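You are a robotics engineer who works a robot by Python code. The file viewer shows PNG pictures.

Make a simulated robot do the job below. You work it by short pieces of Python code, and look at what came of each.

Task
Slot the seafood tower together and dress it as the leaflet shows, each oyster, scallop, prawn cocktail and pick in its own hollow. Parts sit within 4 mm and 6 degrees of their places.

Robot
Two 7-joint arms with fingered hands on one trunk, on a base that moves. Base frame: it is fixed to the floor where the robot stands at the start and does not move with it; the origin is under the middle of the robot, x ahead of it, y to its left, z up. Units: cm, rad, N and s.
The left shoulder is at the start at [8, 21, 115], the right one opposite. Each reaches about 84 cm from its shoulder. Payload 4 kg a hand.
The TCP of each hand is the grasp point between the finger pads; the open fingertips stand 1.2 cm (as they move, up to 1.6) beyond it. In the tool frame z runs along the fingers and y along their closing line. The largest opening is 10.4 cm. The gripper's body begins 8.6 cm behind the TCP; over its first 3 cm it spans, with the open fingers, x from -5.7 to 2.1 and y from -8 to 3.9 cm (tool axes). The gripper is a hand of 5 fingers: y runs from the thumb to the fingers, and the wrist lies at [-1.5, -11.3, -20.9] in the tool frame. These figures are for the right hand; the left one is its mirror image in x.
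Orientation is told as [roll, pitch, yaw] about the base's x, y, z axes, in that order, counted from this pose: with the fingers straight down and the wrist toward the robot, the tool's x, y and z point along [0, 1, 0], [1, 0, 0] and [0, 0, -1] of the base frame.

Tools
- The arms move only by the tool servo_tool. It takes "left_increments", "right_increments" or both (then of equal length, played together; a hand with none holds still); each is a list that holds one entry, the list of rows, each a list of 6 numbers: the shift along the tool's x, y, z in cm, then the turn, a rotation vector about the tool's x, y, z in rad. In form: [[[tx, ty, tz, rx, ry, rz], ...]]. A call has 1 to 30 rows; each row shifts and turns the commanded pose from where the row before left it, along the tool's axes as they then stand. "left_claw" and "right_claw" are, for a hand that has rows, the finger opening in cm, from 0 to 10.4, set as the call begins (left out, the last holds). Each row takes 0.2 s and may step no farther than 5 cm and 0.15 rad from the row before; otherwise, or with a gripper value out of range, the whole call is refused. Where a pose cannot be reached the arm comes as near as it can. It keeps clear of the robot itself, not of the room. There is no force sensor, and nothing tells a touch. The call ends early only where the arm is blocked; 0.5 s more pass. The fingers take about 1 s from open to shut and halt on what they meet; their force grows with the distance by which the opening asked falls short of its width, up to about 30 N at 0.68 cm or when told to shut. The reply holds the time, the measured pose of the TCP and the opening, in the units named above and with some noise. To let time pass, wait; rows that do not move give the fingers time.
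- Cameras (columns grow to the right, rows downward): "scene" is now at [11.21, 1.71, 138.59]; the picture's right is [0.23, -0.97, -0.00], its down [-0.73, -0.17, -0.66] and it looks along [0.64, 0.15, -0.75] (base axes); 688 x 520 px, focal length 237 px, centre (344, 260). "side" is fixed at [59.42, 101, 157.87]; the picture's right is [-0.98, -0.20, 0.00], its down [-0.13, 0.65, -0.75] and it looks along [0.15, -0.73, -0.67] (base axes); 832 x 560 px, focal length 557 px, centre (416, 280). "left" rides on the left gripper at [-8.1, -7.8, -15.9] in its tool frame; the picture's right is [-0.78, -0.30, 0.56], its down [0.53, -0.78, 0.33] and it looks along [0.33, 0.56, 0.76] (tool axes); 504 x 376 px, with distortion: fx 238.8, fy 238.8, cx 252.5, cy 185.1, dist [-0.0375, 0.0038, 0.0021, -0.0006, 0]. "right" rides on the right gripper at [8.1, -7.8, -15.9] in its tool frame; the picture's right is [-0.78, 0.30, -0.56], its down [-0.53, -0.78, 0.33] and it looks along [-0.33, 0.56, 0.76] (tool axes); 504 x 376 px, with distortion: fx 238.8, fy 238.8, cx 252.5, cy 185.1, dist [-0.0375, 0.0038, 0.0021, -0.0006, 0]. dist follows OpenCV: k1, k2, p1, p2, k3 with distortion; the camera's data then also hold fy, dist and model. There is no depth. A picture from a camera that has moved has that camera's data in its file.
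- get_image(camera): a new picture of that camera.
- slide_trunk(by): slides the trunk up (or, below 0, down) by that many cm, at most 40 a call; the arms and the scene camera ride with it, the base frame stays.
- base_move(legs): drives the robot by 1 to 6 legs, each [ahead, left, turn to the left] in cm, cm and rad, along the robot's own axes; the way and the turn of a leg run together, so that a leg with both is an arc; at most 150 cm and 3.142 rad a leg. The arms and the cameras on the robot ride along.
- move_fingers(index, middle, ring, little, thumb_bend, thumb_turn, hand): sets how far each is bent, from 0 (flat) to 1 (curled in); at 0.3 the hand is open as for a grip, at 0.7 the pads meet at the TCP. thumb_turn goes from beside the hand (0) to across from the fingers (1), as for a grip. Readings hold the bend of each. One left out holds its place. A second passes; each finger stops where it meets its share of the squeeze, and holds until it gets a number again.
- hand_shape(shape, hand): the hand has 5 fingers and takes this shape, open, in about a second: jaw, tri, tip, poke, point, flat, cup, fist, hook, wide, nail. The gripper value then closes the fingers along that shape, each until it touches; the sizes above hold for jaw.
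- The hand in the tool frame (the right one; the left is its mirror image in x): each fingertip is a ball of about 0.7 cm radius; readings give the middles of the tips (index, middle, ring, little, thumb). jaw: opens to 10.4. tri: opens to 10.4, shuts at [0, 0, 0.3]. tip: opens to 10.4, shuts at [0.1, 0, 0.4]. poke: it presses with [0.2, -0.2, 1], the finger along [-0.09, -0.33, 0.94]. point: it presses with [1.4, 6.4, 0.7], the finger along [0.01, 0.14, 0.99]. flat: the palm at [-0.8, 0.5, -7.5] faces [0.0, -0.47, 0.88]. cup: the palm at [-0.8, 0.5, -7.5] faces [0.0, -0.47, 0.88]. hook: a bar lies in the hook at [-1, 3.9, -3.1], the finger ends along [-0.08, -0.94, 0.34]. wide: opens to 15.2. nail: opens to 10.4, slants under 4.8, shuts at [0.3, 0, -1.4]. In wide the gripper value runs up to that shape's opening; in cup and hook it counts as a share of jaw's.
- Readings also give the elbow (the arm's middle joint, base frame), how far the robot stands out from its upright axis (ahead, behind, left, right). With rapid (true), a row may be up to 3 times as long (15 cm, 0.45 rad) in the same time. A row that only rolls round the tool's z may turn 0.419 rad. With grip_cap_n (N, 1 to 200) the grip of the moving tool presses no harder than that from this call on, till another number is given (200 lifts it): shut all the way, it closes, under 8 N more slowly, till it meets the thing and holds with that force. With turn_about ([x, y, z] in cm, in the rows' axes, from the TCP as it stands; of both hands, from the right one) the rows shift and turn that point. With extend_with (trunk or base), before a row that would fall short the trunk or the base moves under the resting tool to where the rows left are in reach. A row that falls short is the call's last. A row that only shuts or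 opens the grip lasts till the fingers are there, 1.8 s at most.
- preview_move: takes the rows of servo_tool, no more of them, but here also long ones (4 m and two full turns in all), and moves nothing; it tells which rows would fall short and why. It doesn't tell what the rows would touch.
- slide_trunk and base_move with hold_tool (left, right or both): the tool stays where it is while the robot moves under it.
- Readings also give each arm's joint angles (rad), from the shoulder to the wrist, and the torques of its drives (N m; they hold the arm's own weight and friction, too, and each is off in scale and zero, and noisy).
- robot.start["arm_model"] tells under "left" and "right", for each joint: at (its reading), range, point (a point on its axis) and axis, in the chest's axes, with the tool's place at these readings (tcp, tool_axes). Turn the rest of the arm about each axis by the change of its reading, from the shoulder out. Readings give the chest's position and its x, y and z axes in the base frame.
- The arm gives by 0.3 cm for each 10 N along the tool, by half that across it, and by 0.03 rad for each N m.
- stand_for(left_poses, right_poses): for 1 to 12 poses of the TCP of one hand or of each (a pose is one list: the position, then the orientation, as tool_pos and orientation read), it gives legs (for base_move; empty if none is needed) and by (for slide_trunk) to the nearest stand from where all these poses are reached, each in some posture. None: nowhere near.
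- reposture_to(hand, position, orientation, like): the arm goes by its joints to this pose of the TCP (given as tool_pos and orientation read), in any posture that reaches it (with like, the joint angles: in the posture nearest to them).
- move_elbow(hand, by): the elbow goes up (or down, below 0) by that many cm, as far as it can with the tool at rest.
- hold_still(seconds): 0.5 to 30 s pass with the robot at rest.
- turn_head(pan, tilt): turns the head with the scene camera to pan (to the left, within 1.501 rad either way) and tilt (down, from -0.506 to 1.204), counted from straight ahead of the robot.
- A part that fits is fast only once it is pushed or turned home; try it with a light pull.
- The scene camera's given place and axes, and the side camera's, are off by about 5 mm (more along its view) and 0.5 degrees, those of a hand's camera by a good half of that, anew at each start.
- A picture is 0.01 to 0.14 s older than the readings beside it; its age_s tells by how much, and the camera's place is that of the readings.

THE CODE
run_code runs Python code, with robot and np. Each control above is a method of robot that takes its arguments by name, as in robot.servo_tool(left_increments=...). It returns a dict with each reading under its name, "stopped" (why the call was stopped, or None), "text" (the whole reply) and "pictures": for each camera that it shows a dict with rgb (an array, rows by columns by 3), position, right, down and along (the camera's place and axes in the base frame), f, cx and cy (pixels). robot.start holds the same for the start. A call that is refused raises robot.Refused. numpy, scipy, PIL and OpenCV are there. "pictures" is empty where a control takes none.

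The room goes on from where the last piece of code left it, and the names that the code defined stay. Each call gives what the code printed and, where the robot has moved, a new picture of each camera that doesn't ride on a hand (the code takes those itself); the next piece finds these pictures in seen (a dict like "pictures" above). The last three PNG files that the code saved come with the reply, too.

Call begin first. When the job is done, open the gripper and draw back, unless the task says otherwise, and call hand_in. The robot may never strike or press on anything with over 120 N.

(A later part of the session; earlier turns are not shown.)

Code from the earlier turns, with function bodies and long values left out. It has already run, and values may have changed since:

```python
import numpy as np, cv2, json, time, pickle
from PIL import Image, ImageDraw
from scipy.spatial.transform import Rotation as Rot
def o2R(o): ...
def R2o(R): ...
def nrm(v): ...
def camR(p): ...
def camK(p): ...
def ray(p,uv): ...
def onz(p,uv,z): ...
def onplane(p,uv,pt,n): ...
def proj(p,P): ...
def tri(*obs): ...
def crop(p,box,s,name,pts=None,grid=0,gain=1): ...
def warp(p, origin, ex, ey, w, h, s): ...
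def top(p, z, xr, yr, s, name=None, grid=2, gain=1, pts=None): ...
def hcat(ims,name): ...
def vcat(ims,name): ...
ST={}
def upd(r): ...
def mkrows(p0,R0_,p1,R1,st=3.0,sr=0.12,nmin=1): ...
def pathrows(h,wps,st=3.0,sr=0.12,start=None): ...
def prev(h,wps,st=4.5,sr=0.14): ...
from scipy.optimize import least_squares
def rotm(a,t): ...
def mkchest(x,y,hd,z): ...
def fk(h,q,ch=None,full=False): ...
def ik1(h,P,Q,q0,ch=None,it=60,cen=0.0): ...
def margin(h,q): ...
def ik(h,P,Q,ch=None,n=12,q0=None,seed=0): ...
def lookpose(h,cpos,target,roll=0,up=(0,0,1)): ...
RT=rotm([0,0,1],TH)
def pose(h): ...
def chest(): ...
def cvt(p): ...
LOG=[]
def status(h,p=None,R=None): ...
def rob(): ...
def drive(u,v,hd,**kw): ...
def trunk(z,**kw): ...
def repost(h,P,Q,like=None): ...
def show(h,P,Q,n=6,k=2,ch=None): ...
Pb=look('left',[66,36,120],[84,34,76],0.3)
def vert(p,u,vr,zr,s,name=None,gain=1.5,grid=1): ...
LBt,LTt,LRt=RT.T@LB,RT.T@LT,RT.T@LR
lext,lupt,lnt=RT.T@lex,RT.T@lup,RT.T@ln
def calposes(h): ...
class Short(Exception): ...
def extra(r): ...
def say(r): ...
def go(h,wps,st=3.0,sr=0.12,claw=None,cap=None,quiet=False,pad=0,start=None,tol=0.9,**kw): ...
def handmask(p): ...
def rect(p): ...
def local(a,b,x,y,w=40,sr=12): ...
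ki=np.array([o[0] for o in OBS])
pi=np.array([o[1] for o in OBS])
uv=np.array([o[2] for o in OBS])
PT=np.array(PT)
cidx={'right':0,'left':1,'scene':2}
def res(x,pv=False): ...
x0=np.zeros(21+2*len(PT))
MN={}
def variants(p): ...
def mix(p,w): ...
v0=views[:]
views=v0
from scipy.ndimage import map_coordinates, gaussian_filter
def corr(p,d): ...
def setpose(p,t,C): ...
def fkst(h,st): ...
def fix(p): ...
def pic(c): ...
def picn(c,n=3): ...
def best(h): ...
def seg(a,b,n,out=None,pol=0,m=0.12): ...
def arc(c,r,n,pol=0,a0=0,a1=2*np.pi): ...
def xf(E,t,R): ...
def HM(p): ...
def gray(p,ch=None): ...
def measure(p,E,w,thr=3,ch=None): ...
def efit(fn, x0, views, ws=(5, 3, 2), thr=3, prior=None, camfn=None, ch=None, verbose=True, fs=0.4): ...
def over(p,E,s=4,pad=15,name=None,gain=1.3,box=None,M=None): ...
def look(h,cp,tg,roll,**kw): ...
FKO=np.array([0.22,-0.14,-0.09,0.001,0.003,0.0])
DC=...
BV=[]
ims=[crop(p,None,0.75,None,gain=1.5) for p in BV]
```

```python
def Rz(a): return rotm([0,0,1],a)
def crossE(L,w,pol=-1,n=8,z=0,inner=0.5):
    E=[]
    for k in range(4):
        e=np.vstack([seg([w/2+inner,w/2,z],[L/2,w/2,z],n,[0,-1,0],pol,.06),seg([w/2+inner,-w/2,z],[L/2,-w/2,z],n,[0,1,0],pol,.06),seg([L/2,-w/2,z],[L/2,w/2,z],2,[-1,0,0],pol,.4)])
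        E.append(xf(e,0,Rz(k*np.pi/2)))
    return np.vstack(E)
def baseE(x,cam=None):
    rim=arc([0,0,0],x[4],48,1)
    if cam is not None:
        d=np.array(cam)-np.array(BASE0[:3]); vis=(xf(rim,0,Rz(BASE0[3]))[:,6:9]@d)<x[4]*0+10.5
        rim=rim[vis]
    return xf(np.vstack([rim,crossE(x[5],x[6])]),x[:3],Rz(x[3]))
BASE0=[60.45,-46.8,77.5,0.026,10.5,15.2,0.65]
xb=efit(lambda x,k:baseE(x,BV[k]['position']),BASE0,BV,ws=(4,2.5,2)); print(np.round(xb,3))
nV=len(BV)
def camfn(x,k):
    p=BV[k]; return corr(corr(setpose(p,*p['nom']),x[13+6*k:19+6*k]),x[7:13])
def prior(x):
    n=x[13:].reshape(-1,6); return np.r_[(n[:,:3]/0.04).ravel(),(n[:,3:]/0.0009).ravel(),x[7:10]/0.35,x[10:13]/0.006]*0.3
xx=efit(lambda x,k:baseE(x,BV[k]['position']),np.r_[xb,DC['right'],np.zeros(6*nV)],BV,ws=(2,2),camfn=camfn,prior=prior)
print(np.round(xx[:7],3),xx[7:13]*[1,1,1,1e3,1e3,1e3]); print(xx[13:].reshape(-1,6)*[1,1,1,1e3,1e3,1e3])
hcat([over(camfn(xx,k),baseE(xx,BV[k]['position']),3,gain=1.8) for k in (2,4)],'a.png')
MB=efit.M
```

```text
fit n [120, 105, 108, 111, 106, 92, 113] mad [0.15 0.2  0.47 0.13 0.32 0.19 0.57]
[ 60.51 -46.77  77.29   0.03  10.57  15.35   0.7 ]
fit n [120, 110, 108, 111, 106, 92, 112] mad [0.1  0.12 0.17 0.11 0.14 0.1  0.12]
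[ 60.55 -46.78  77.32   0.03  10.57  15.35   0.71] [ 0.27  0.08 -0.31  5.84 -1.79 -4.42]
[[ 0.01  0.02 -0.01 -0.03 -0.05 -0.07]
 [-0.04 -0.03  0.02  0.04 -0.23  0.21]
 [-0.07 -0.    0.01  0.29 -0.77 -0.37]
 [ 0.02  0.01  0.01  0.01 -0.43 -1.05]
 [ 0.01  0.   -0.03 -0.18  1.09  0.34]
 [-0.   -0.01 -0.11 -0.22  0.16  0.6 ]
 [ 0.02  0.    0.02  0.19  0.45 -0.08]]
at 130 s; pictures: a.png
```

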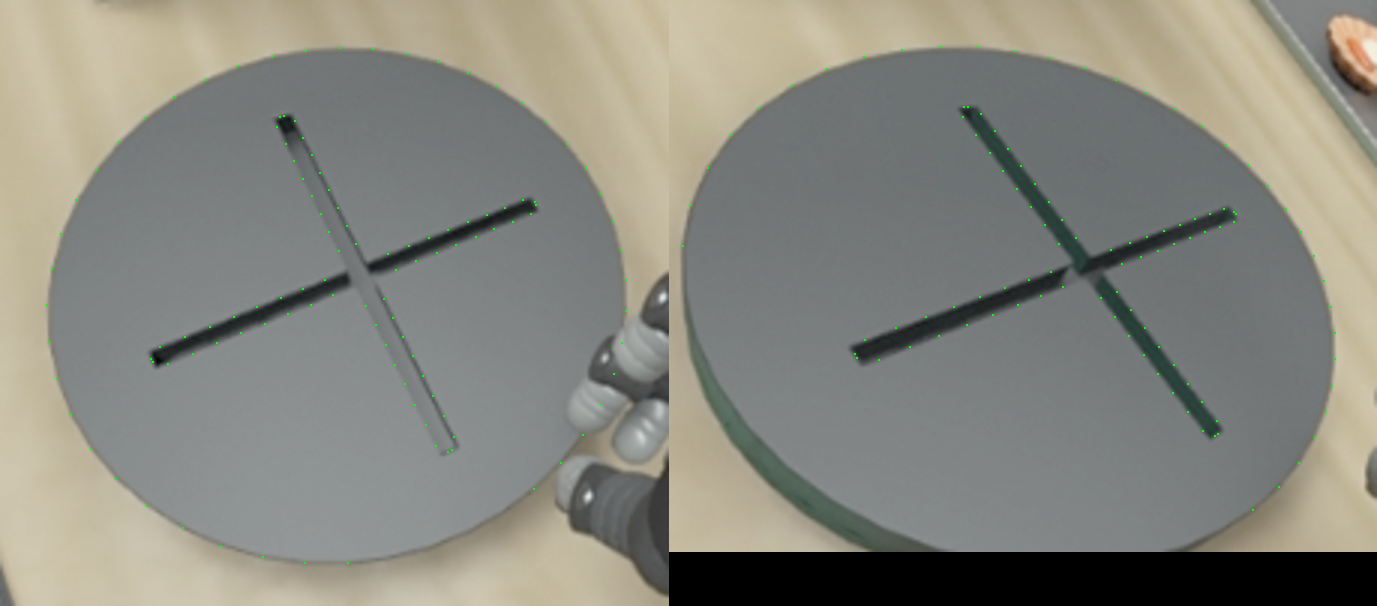

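```python
from scipy.sparse import lil_matrix
LV=v0
for p in LV: fix(p)
nL=len(LV)
def unpack(x):
    i=0;o=[]
    for n in (18,3,7,6*nL,6*nV,2*len(PT)): o.append(x[i:i+n]); i+=n
    return o
def res2(x):
    D,pl,b,nl,nb,dp=unpack(x); D=D.reshape(3,6); nl=nl.reshape(-1,6); nb=nb.reshape(-1,6); q=PT+dp.reshape(-1,2)
    X=LTt+np.outer(q[:,0],lext)-np.outer(q[:,1],lupt)+np.outer(pl[0]+pl[1]*(q[:,0]-20)+pl[2]*(q[:,1]-15),lnt)
    r=np.zeros_like(uv)
    for k,p in enumerate(LV):
        m=ki==k; r[m]=proj(corr(corr(setpose(p,*p['nom']),nl[k]),D[cidx[p['cam']]]),X[pi[m]])-uv[m]
    o=[r.ravel()/0.3]
    for k,p in enumerate(BV):
        c_=corr(corr(setpose(p,*p['nom']),nb[k]),D[0]); o.append(((proj(c_,baseE(b,p['position'])[:,:3])-MB[k][0])*MB[k][1]).sum(1)[MB[k][2]]/0.3)
    n=np.vstack([nl,nb])
    return np.concatenate(o+[(n[:,:3]/0.045).ravel(),(n[:,3:]/0.001).ravel(),(D[:,:3]/[0.22,0.22,0.4]).ravel(),(D[:,3:]/0.005).ravel()])
x0=np.r_[DC['right'],DC['left'],np.zeros(6),0,0,0,xx[:7],np.zeros(6*nL+6*nV+2*len(PT))]
t0=time.time(); so=least_squares(res2,x0,loss='soft_l1',f_scale=2,x_scale='jac',max_nfev=8); print(time.time()-t0)
D,pl,b,nl,nb,dp=unpack(so.x); print(D.reshape(3,6)*[1,1,1,1e3,1e3,1e3],pl,np.round(b,3)); 
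Cv=np.linalg.pinv(so.jac.T@so.jac); sd=np.sqrt(np.diag(Cv)); print(sd[:18].reshape(3,6)*[1,1,1,1e3,1e3,1e3],sd[21:28])
print(np.vstack([nl.reshape(-1,6),nb.reshape(-1,6)]).std(0)*[1,1,1,1e3,1e3,1e3])
```

```text
51.07231092453003
[[ 0.09 -0.18 -0.36 -4.1   3.35 -2.6 ]
 [ 0.15  0.01 -0.26 -5.51 -2.41 -1.7 ]
 [-0.1  -0.09 -0.12  1.13 -1.04  7.41]] [ 0.02 -0.   -0.  ] [ 60.55 -46.76  77.33   0.03  10.56  15.33   0.71]
[[0.04 0.04 0.08 0.79 0.85 1.16]
 [0.05 0.04 0.09 1.01 1.01 1.22]
 [0.17 0.17 0.18 2.39 2.32 1.62]] [0.04 0.04 0.08 0.   0.03 0.05 0.  ]
[0.03 0.02 0.04 0.82 0.61 0.75]
at 130 s; pictures: none, as the robot has not moved
```

```python
D=D.reshape(3,6); DC['right']=D[0].copy(); DC['left']=D[1].copy(); DC['scene']=D[2].copy()
BASE=b.copy()
for p in LOG: fix(p)
go('right',[([58,-62,112],o2R([0.1,-0.1,0.3]))],st=4)
trunk(136)
drive(10,8,0); drive(26,8,0)
status('right'); status('left')
for P,o in (([78,-12,114],[0.4,-0.2,0.2]),([84,-16,110],[0.35,-0.2,0.8]),([93,-14,112],[0.3,-0.1,1.1]),([80,-4,116],[0.3,-0.1,-0.1])):
    show('right',np.array(P,float),o2R(o),n=1)
```

```text
right pos [ 57.88 -62.06 111.84] ori [0.099, -0.105, 0.297] open 0.62 err [-0.12 -0.06 -0.16] 0.006 q [ 1.3   1.36 -1.11  1.86  1.43 -1.32  0.22] elb [ 23.9  -83.72 116.63] t 132
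robot [  9.7  -34.31   0.01 136.12]
robot [ 10.01   8.43   0.01 136.33]
robot [ 26.13   8.26   0.01 136.19]
right pos [ 74.37 -19.52 123.97] ori [0.1, -0.102, 0.297] open 0.62 q [ 1.31  1.37 -1.12  1.87  1.43 -1.3   0.22] elb [ 39.68 -41.31 129.38] t 139
left pos [ 72.88  42.21 124.31] ori [-0.099, -0.199, -0.304] open 0.41 q [ 1.53  1.42 -1.2   1.82  1.64 -1.12 -0.04] elb [ 32.43  59.12 130.84] t 139
[ 78. -12. 114.] [ 0.4 -0.2  0.2] m0.65 q[ 1.22  0.9  -1.23  1.8   1.17 -1.08  0.23] e[ 40.38 -34.84 117.09]*
[ 84. -16. 110.] [ 0.35 -0.2   0.8 ] m0.67 q[ 0.86  1.1  -1.06  0.99  1.75 -1.34 -0.79] e[ 50.08 -33.49 121.85]*
[ 93. -14. 112.] [ 0.3 -0.1  1.1] 
[ 80.  -4. 116.] [ 0.3 -0.1 -0.1] m0.69 q[ 0.86  1.27 -1.41  1.88  0.78 -1.21  1.19] e[ 51.24 -35.34 126.91]*
at 139 s; pictures: scene, side
```

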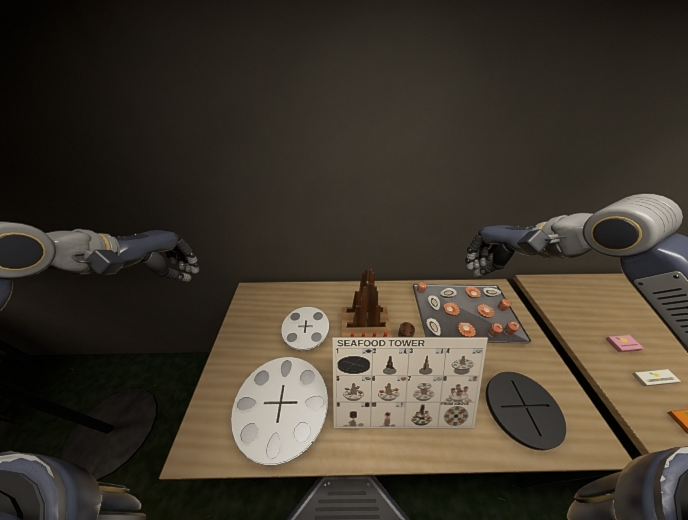

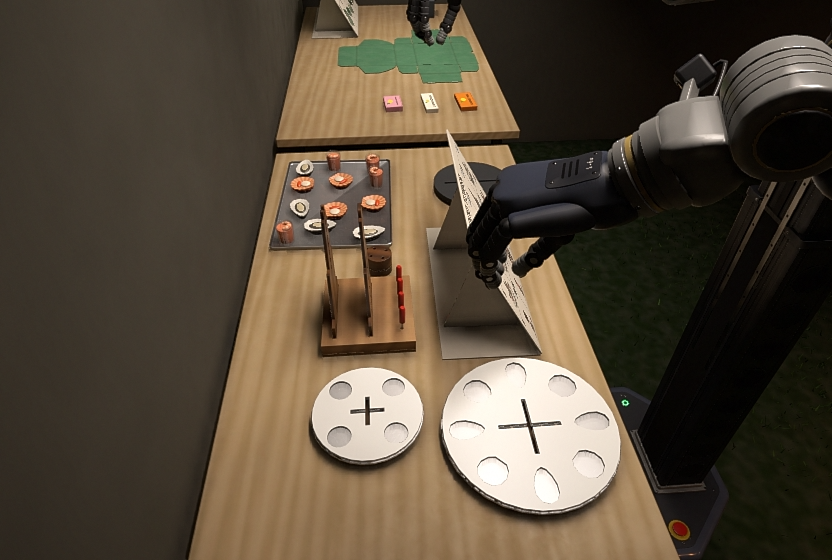

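```python
RV=[]
for P,o in (([84,-16,110],[0.35,-0.2,0.8]),([80,-11,108],[0.5,-0.3,0.1]),([82,-9,116],[0.3,-0.0,-0.1])):
    go('right',[(P,o2R(o))],st=4,sr=0.14,pad=2); RV.append(picn('right',2))
for k,p in enumerate(RV): crop(p,(60,0,340,330),3.4,'abc'[k]+'.png',gain=1.5,grid=20)
```

```text
right pos [ 83.72 -15.86 109.86] ori [0.354, -0.2, 0.797] open 0.62 err [-0.28  0.14 -0.14] 0.004 q [ 0.88  1.11 -1.11  1.01  1.78 -1.32 -0.79] elb [ 49.49 -34.09 122.24] t 141
right pos [ 79.92 -11.15 108.04] ori [0.497, -0.303, 0.104] open 0.62 err [-0.08 -0.15  0.04] 0.005 q [ 1.3   0.72 -1.39  1.71  1.13 -0.8   0.1 ] elb [ 37.11 -31.6  113.58] t 142
right pos [ 82.11  -9.04 116.15] ori [0.302, 0.003, -0.104] open 0.62 err [ 0.11 -0.04  0.15] 0.005 q [ 0.86  1.12 -1.17  1.72  0.88 -1.35  0.86] elb [ 50.   -34.34 122.61] t 144
at 144 s; pictures: scene, side, a.png, b.png, c.png
```

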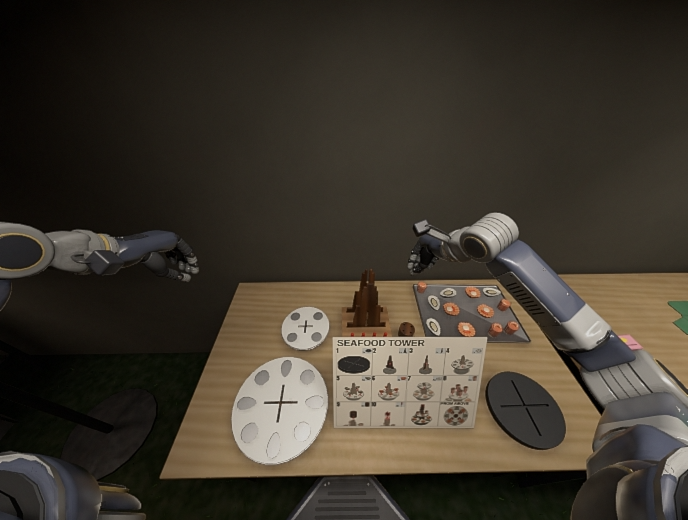

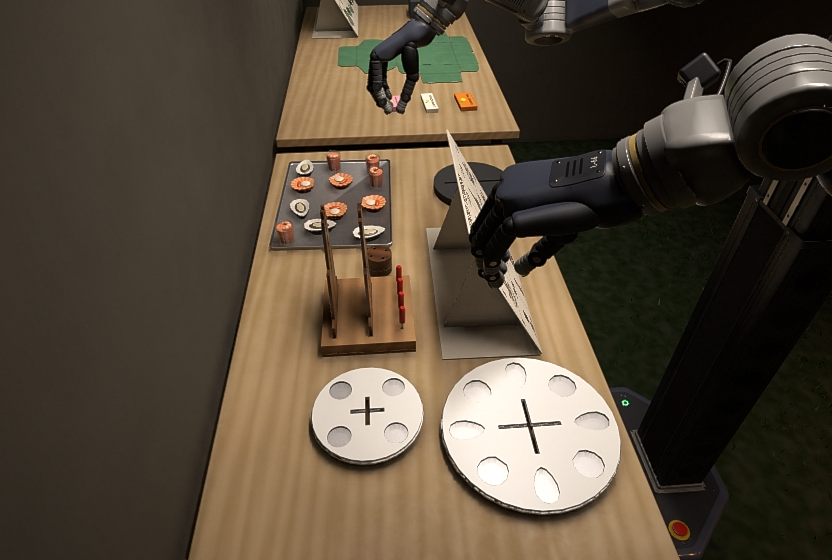

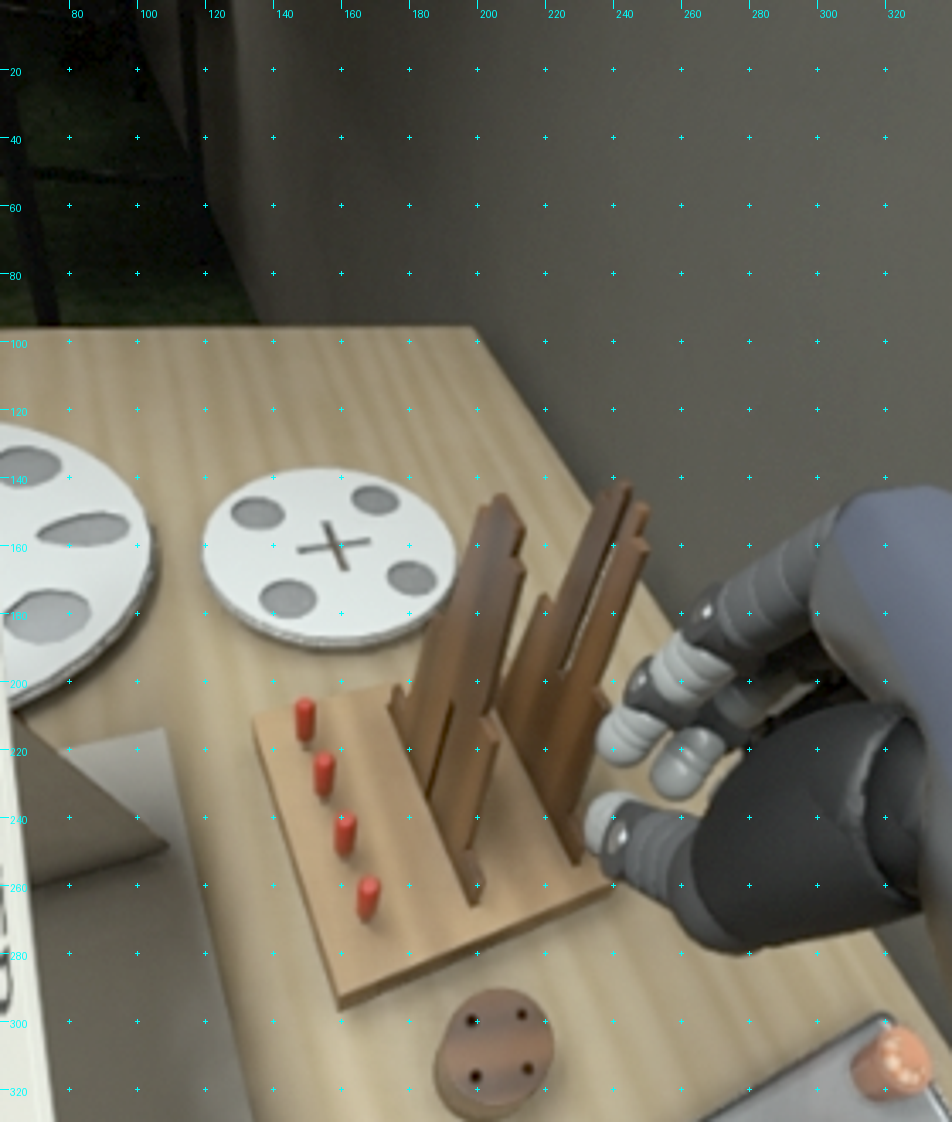

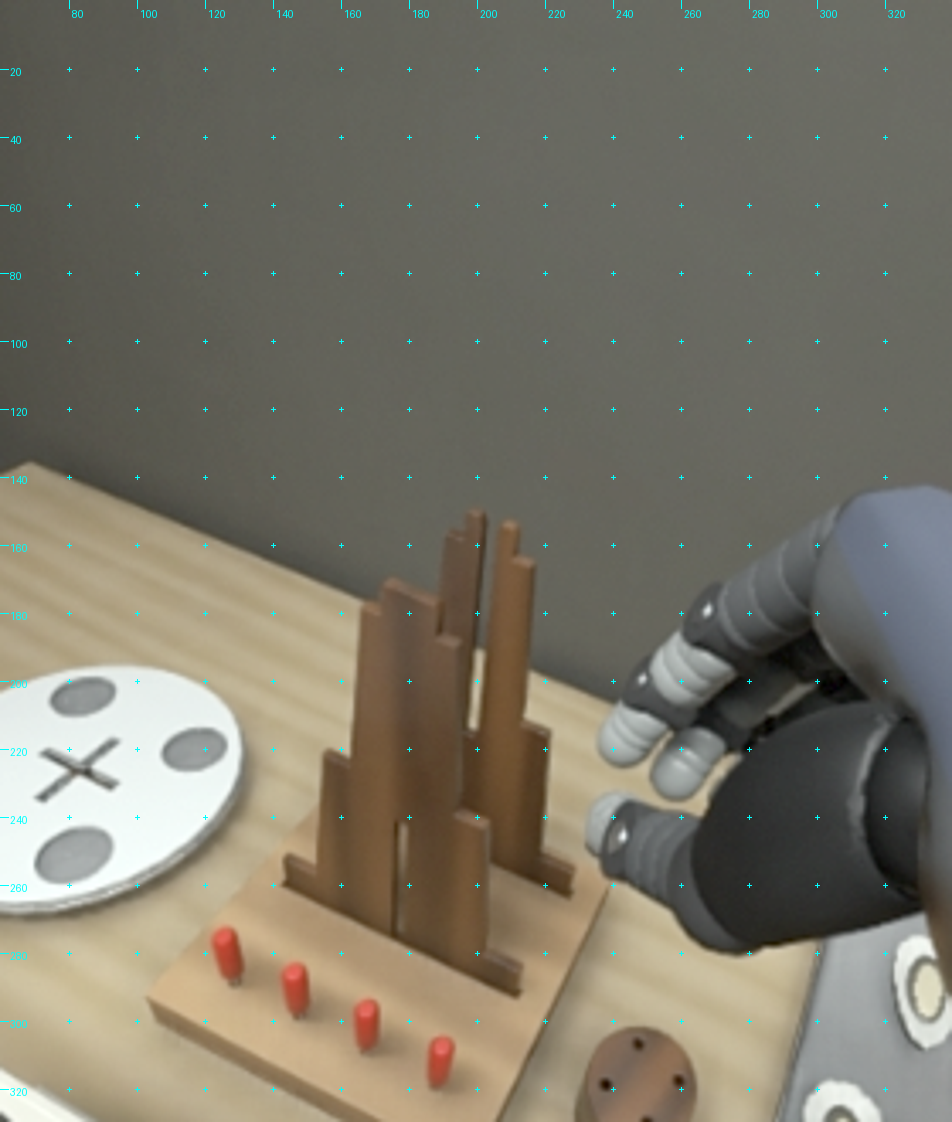

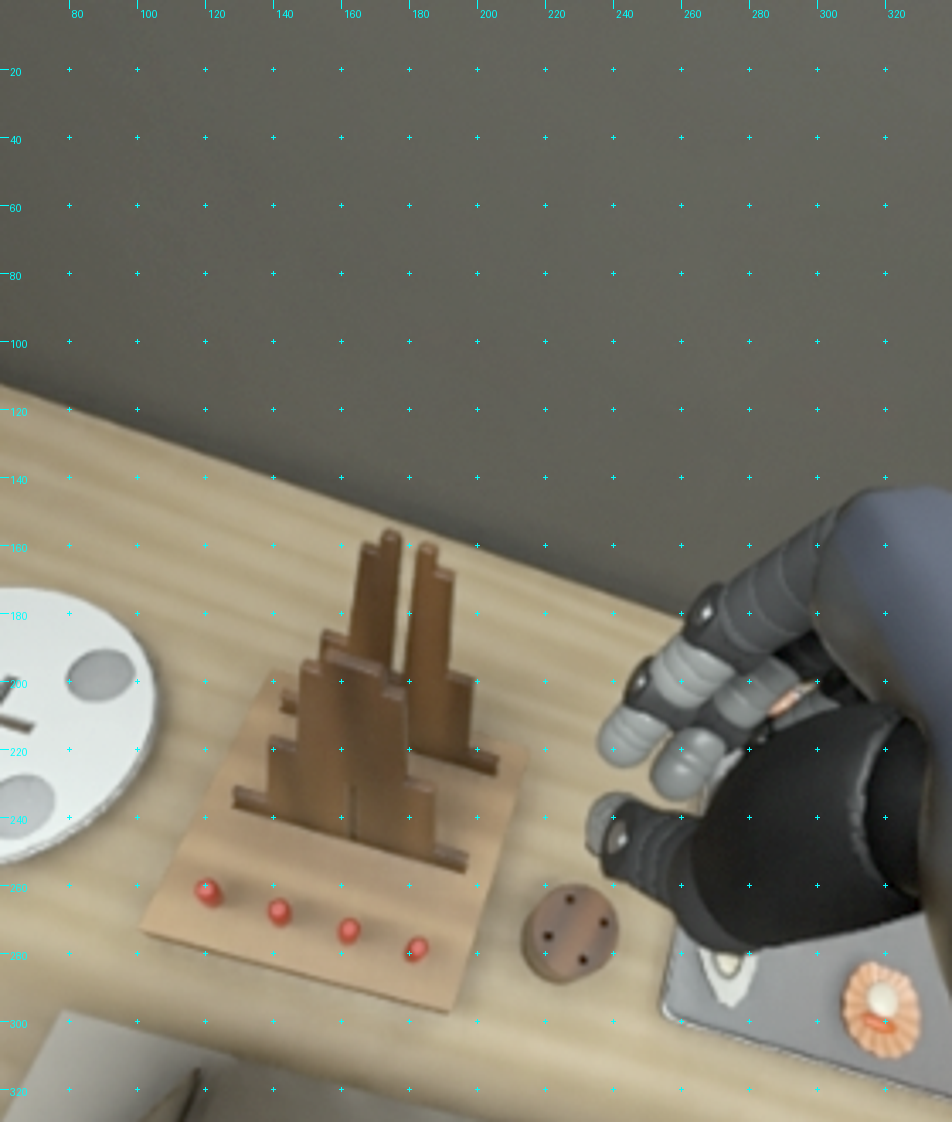

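```python
def cp_(x,y,s=3.4,o=(60,0)): return (x/s+o[0]-.5,y/s+o[1]-.5)
pts={'B top L':[(497,494),(389,581),(331,646)],'B top R':[(520,524),(437,598),(384,665)],
'A top L':[(626,483),(476,511),(391,532)],'A top R':[(641,504),(510,523),(428,546)],
'B foot R':[(471,906),(517,996),(464,872)],'B foot L':[(388,708),(283,886),(233,806)],'A foot R':[(576,865),(570,896),(496,775)],
'rack NR':[(339,997),None,(450,1011)],'rack NL':[(253,718),(147,996),(140,929)],
'pick1':[(305,704),(224,933),(206,887)],'pick4':[(370,884),(442,1043),(419,946)]}
for k,v in pts.items(): print(k,*tri(*[(RV[i],cp_(*q)) for i,q in enumerate(v) if q]))
```

```text
B top L [ 88.81   1.8  102.85] [0.21 0.05 0.22]
B top R [ 88.77  -0.43 103.08] [0.07 0.06 0.12]
A top L [ 95.25   1.7  102.78] [0.02 0.03 0.01]
A top R [ 95.05  -0.08 103.02] [0.04 0.06 0.02]
B foot R [87.93 -6.94 78.12] [0.02 0.03 0.04]
B foot L [87.88  8.5  77.49] [0.04 0.02 0.06]
A foot R [95.07 -6.9  78.06] [0.09 0.04 0.07]
rack NR [79.7  -8.83 77.47] [0.01 0.01]
rack NL [79.53 10.09 77.64] [0.07 0.04 0.07]
pick1 [81.89  6.43 83.32] [0.04 0.04 0.01]
pick4 [81.99 -5.65 83.49] [0.03 0.01 0.02]
at 144 s; pictures: none, as the robot has not moved
```

```python
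def face(p,u0,u1,name=None):
    ez=nrm([u1-u0,0,25.3]); s=32
    a=warp(p,np.array([u0,9.8,77.7])+ez*27,[0,-1,0],-ez,18,29,s); a=(255*(a/255.)**(1/1.6)).astype(np.uint8); im=Image.fromarray(a); d=ImageDraw.Draw(im)
    for z in range(-1,27):
        d.text((2,(27-z)*s-5),str(z),fill=(0,255,255))
        for v in range(-8,9): X=(9-v)*s;Y=(27-z)*s; d.point((X,Y),fill=(0,255,255)); d.point((X+1,Y),fill=(0,255,255))
    for v in range(-8,9): d.text(((9-v)*s-4,2),str(v),fill=(0,255,255))
    return im
hcat([face(RV[1],87.95,88.55),face(RV[1],95.05,94.9)],'a.png')
R1=[p for p in LOG if p['cam']=='right'][0]
hcat([face(R1,87.95,88.55),face(R1,95.05,94.9)],'b.png')
```

```text
at 144 s; pictures: a.png, b.png
```

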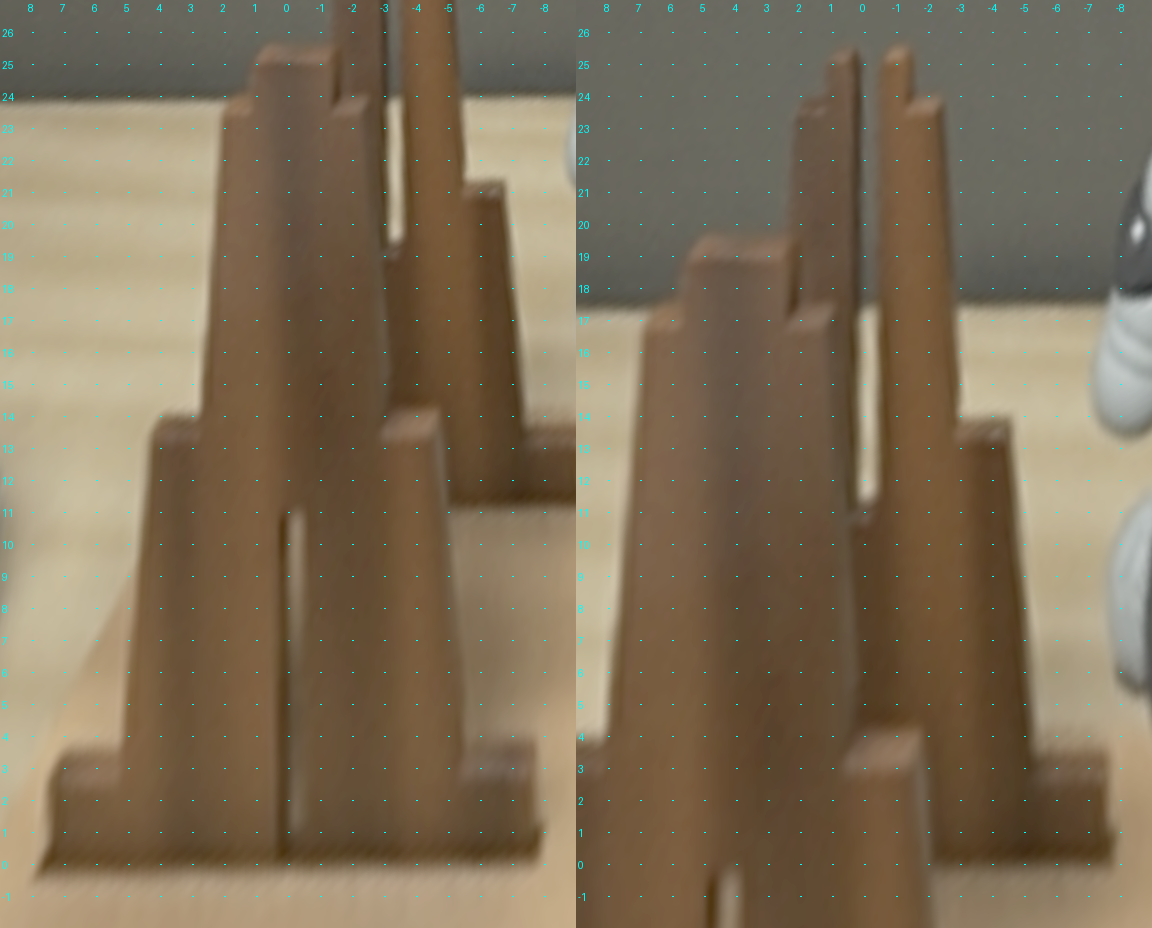

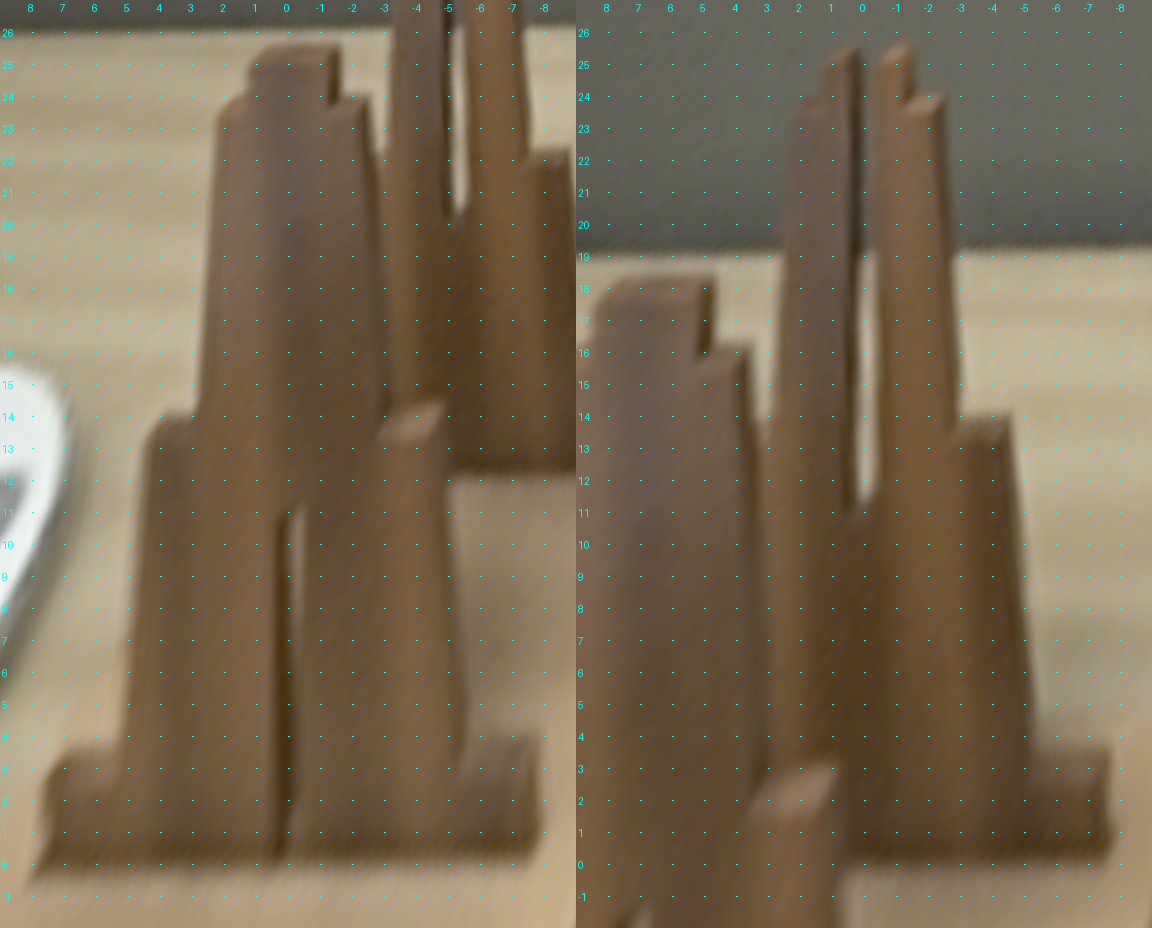

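```python
open('/workdir/s.py','w').write('''
from matplotlib.path import Path as MPath
''' if False else '''
def inpoly(pl,Q):
    pl=np.array(pl); x,y=Q[:,0],Q[:,1]; ins=np.zeros(len(Q),bool)
    for (x0,y0),(x1,y1) in zip(pl,np.roll(pl,-1,0)):
        if y0!=y1: ins^=((y0>y)!=(y1>y))&(x<(x1-x0)*(y-y0)/(y1-y0)+x0)
    return ins
# spine: local x across the thickness, y along the width, z up; z=0 at the top
def sprof(g,kind):
    t,w0,w1,w2,w3,w4,w5,z1,z2,z3,zb,zs,sw=g
    R=[(w0,zb),(w0,z1),(w1,z1),(w2,z2),(w3,z2),(w4,z3),(w5,z3),(w5,0)]
    L=[(-a,b) for a,b in R[::-1]]
    if kind=='A': return R+[(sw/2,0),(sw/2,zs),(-sw/2,zs),(-sw/2,0)]+L
    return R+L+[(-sw/2,zb),(-sw/2,zs),(sw/2,zs),(sw/2,zb)]
SG0=np.array([0.6,7.5,5.25,4.35,2.8,2.2,1.25,-22.6,-11.9,-1.6,-26.6,-14.2,0.75])
def spineE(g,kind,t,R,cam,ref=None,den=1.2):
    pl=np.array(sprof(g,kind)); pl0=np.array(sprof(SG0,kind)); t0,R0_=(t,R) if ref is None else ref
    c=R0_.T@(np.array(cam)-t0); sg=np.sign(c[0]); E=[]
    for i in range(len(pl)):
        a,b=pl[i],pl[(i+1)%len(pl)]; a0,b0=pl0[i],pl0[(i+1)%len(pl)]; d=b0-a0; n=nrm([0,d[1],-d[0]])
        vis=n@(c-np.r_[0,(a0+b0)/2])>0; x=(-sg if vis else sg)*g[0]/2
        k=max(1,int(np.linalg.norm(d)*den)); E.append(seg([x,*a],[x,*b],k,n,0,0.5/k if k>1 else 0.5))
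    return xf(np.vstack(E),t,R)
def spineHide(g,kind,t,R,cam,P):
    c=R.T@(np.array(cam)-t); p=(P-t)@R; o=np.zeros(len(P),bool); pl=sprof(g,kind)
    for x in(-g[0]/2-.1,g[0]/2+.1):
        s=(x-c[0])/(p[:,0]-c[0]); Q=c+s[:,None]*(p-c); 
        for dy,dz in((0,0),(.3,0),(-.3,0),(0,-.3)): o|=(s>0)&(s<1)&inpoly(pl,Q[:,1:]+[dy,dz])
    return o
def P6(x): return np.array(x[:3],float),Rot.from_rotvec(x[3:6]).as_matrix()
''')
exec(open('/workdir/s.py').read())
SV=RV+[R1]+[p for p in LOG if p is Pb]
A0=np.array([95.2,0.65,102.8,0,-0.006,0]);B0=np.array([88.85,0.65,102.8,0,0.024,0])
keep=[]
for p in SV:
    EA=spineE(SG0,'A',*P6(A0),p['position']);EB=spineE(SG0,'B',*P6(B0),p['position'])
    keep.append(np.r_[(EA[:,2]>78.2)&~spineHide(SG0,'B',*P6(B0),p['position'],EA[:,:3]),EB[:,2]>78.2])
def fn(x,k):
    c_=SV[k]['position']
    return np.vstack([spineE(x[12:],'A',*P6(x[:6]),c_,P6(A0)),spineE(x[12:],'B',*P6(x[6:12]),c_,P6(B0))])[keep[k]]
xs=efit(fn,np.r_[A0,B0,SG0],SV,ws=(3,2,1.5),thr=2,prior=lambda x:(x[12:]-SG0)*0.5,ch=[0.1,0.4,0.5])
print(np.round(xs[:12],3),np.round(xs[12:],2))
hcat([over(SV[k],fn(xs,k),5,gain=1.6,pad=8) for k in (0,1)],'a.png')
```

```text
fit n [157, 160, 174, 170, 117] mad [0.36 0.22 0.24 0.17 0.15]
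[ 95.07   0.74 102.94  -0.     0.     0.01  88.66   0.64 102.97  -0.     0.03   0.01] [  0.48   7.49   5.22   4.36   2.85   2.17   1.27 -22.05 -11.63  -1.59 -26.6  -14.13   0.73]
at 144 s; pictures: a.png
```

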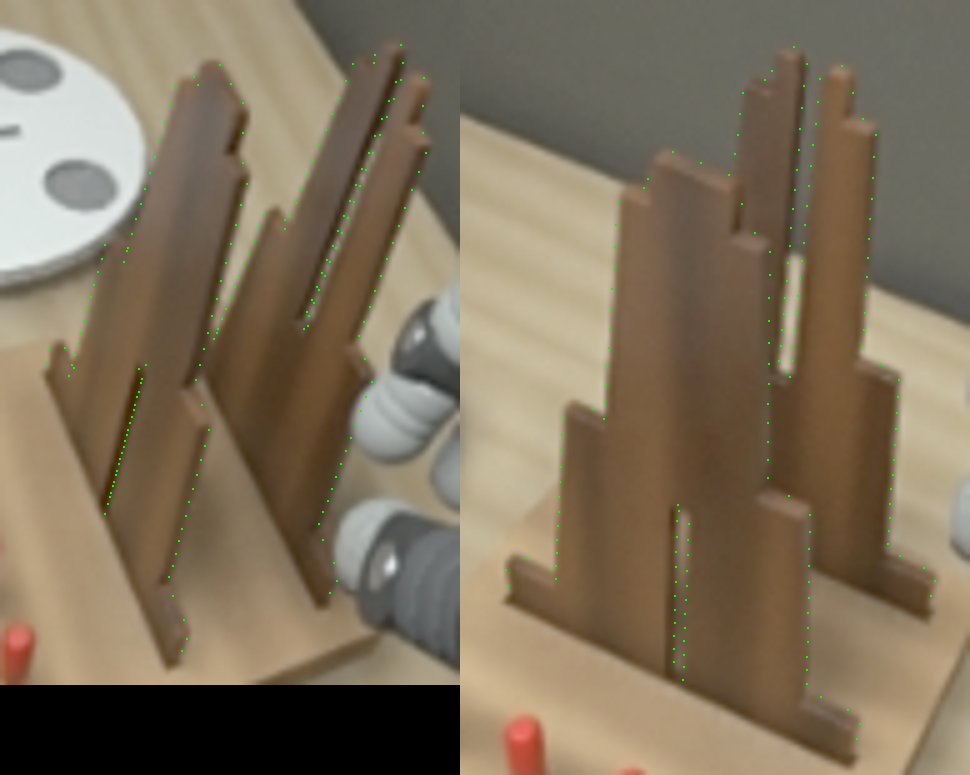

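```python
SG=xs[12:].copy(); SG[0]=0.5
say(robot.hand_shape(shape='tri',hand='right')); print(ST['right_fingertips'],ST['right_bend'])
for c_ in (0.5,3.5):
    go('right',[(None,None)],claw=c_,pad=5,quiet=True); print(c_,ST['right_opening'],ST['right_fingertips'],ST['right_bend'])
Qd=o2R([0,0,0.01])
go('right',[([92,-2,116],Qd),([95.07,0.74,108],Qd)],pad=2)
p=pic('right'); print(p['tool'][0],R2o(p['tool'][1]))
over(p,spineE(SG,'A',*P6(xs[:6]),p['position']),3,name='a.png',box=(100,60,420,376))
```

```text
[[0.97, 5.69, 0.32], [-0.97, 5.63, 0.5], [-2.53, -0.78, -5.12], [-3.59, -0.92, -5.74], [0.0, -5.79, 0.12]] [0.31, 0.32, 0.93, 0.93, 0.33, 0.97]
0.5 0.4 [[0.93, 0.83, 0.44], [-0.9, 0.87, 0.34], [-2.5, -0.68, -5.63], [-3.75, -0.8, -6.16], [-0.02, -1.01, 0.33]] [0.68, 0.68, 0.95, 0.96, 0.69, 1.0]
3.5 3.33 [[0.89, 2.36, 0.46], [-0.89, 2.39, 0.37], [-2.5, -0.68, -5.63], [-3.75, -0.8, -6.16], [0.0, -2.47, 0.26]] [0.57, 0.57, 0.95, 0.96, 0.57, 1.0]
right pos [ 95.21   0.82 107.96] ori [0.002, -0.004, 0.014] open 3.34 err [ 0.14  0.08 -0.04] 0.006 q [ 0.24  1.26 -1.29  0.95  0.73 -1.1   0.75] elb [ 60.98 -20.95 126.85] t 153
[ 95.18   0.91 107.94] [ 0.   -0.    0.01]
at 153 s; pictures: scene, side, a.png
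```

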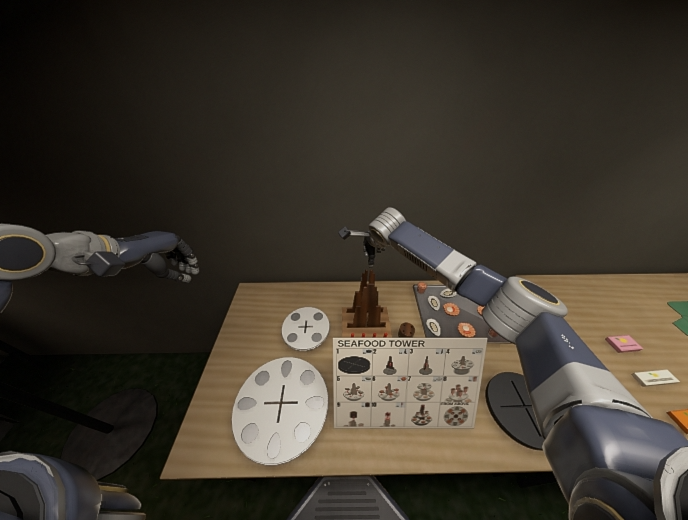

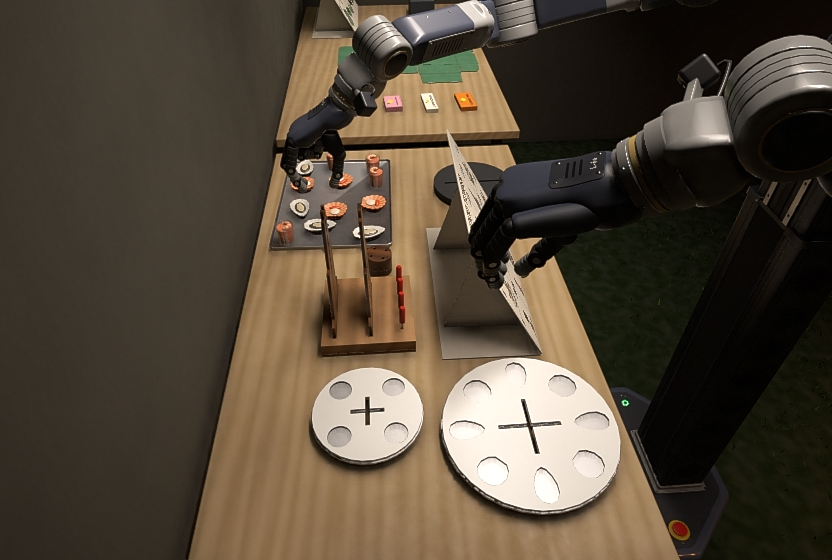

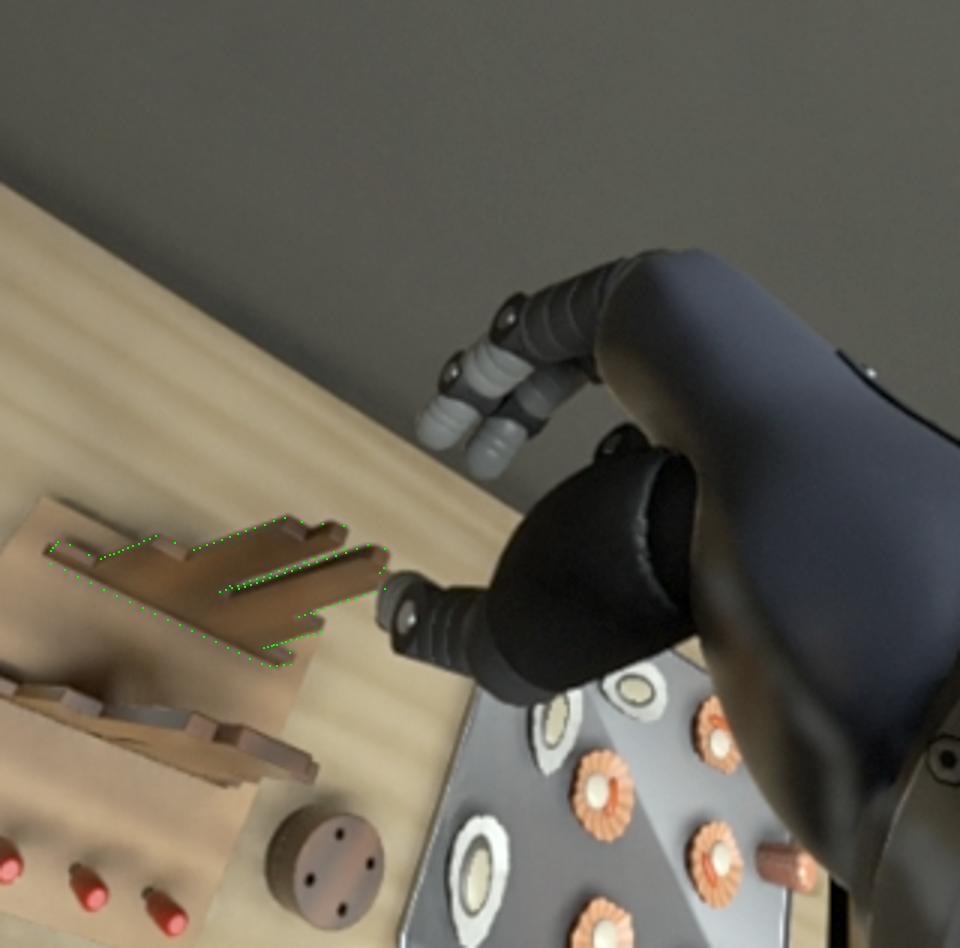

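```python
open('/workdir/v.py','a').write('''
def gob(h,wps,**kw): return go(h,wps,start=best(h),**kw)
def grip(h,claw,cap=None,n=1):
    a={h+'_increments':[[[0.]*6]*n],h+'_claw':float(claw)}
    if cap is not None: a['grip_cap_n']=cap
    say(robot.servo_tool(**a)); print(h,'open',ST[h+'_opening'],'tips',np.array(ST[h+'_fingertips']).tolist(),'bend',ST[h+'_bend'])
def pb(h):
    t,R=best(h); print(h,'best',t,np.round(R2o(R),4).tolist()); return t,R
''')
exec(open('/workdir/v.py').read())
gob('right',[([95.1,0.74,104.5],Qd)],st=1.5,pad=1); pb('right')
gob('right',[([95.1,0.74,100.4],Qd)],st=1.0,pad=1); pb('right')
p0=pic('right')
grip('right',0,cap=22); pb('right')
p1=pic('right')
hcat([over(p,spineE(SG,'A',*P6(xs[:6]),p['position']),4,box=(130,150,300,330)) for p in (p0,p1)],'a.png')
```

```text
right pos [ 94.88   0.58 104.57] ori [-0.005, 0.003, 0.008] open 3.34 err [-0.22 -0.16  0.07] 0.006 q [ 0.23  1.21 -1.3   0.92  0.69 -1.05  0.76] elb [ 60.36 -20.69 125.41] t 154
right best [ 94.95   0.58 104.54] [-0.0046, 0.0023, 0.0087]
right pos [ 95.17   0.71 100.51] ori [-0.005, 0.003, 0.008] open 3.34 err [ 0.07 -0.03  0.11] 0.006 q [ 0.2   1.17 -1.34  0.83  0.68 -0.96  0.77] elb [ 60.37 -19.9  124.18] t 155
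right best [ 95.25   0.77 100.47] [-0.0046, 0.0023, 0.0086]
right open 0.16 tips [[0.94, 0.68, 0.31], [-0.8, 0.87, 0.41], [-2.5, -0.68, -5.63], [-3.75, -0.8, -6.16], [-0.09, -1.02, 0.34]] bend [0.69, 0.7, 0.95, 0.96, 0.69, 1.0]
right best [ 95.25   0.77 100.48] [-0.0048, 0.0026, 0.0084]
at 157 s; pictures: scene, side, a.png
```

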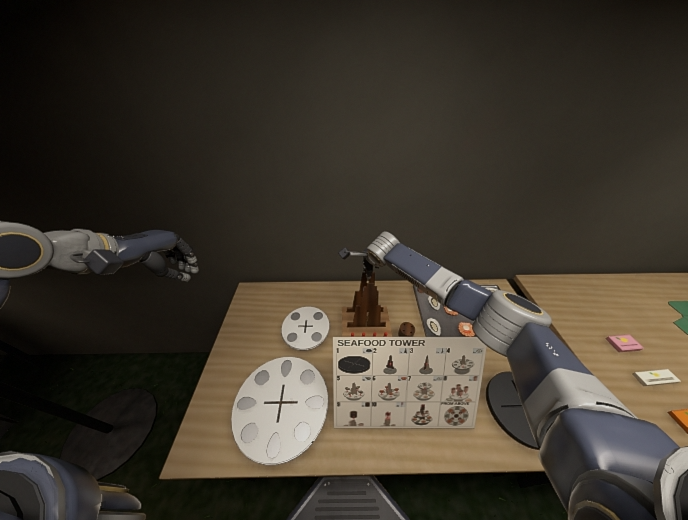

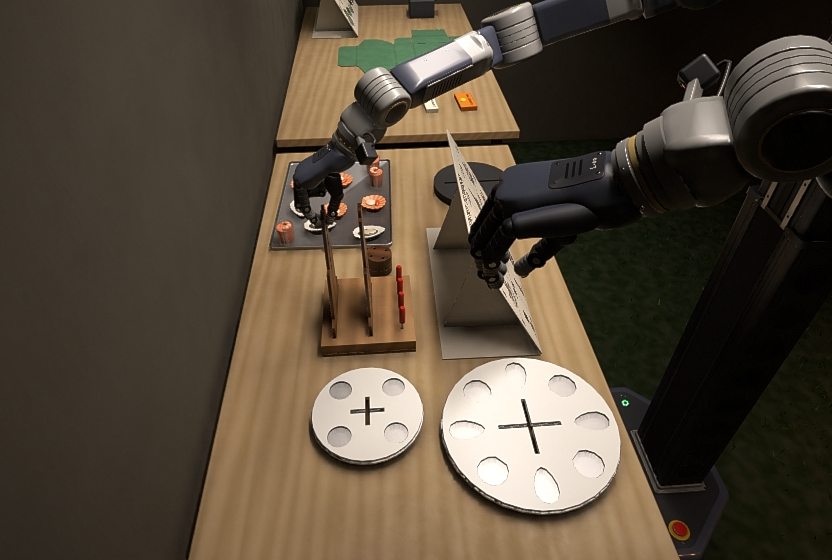

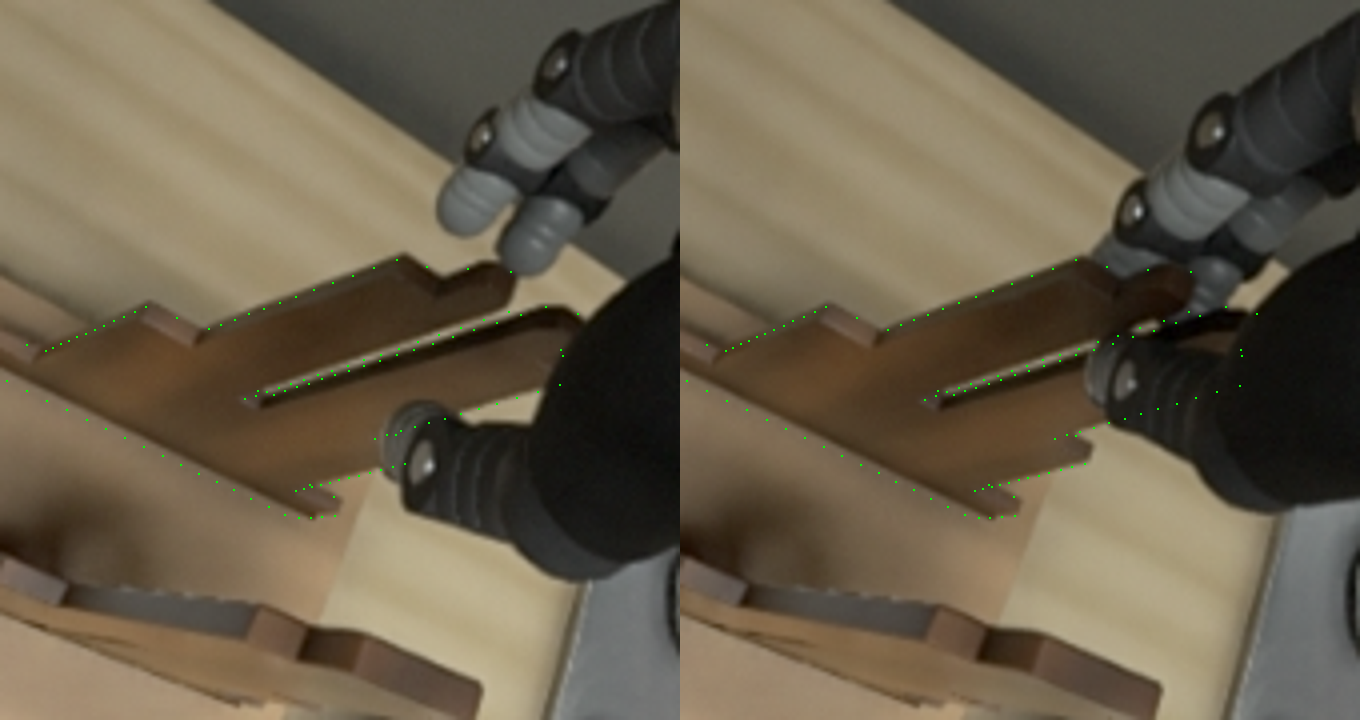

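```python
t,R=best('right'); 
gob('right',[(t+[0,0,3],R)],st=0.6,pad=1)
gob('right',[(t+[0,0,9],R)],st=1.5,pad=2)
grip('right',0)
p=picn('right'); t,R=p['tool']
print(ST['right_joint torques'])
tA=p1['tool'][1].T@(xs[:3]-p1['tool'][0]); RA=p1['tool'][1].T@P6(xs[:6])[1]
over(p,spineE(SG,'A',t+R@tA,R@RA,p['position']),5,name='a.png',box=(100,150,300,330))
```

```text
right pos [ 95.21   0.74 103.32] ori [-0.005, 0.003, 0.008] open 0.03 err [-0.05 -0.02 -0.16] 0.001 q [ 0.21  1.2  -1.31  0.89  0.7  -1.02  0.76] elb [ 60.85 -20.13 124.83] t 159
right pos [ 95.1    0.75 109.51] ori [-0.006, 0.002, 0.011] open 0.03 err [-0.16 -0.01  0.03] 0.003 q [ 0.24  1.3  -1.28  0.96  0.76 -1.15  0.74] elb [ 61.2  -20.9  127.31] t 160
right open 0.03 tips [[0.94, 0.68, 0.31], [-0.72, 0.68, 0.45], [-2.5, -0.41, -6.53], [-3.69, -0.58, -7.12], [0.08, -0.55, 0.26]] bend [0.7, 0.7, 1.0, 1.0, 0.7, 1.0]
[-0.35, 16.9, 4.1, 3.89, -0.61, 0.91, -0.22]
at 161 s; pictures: scene, side, a.png
```

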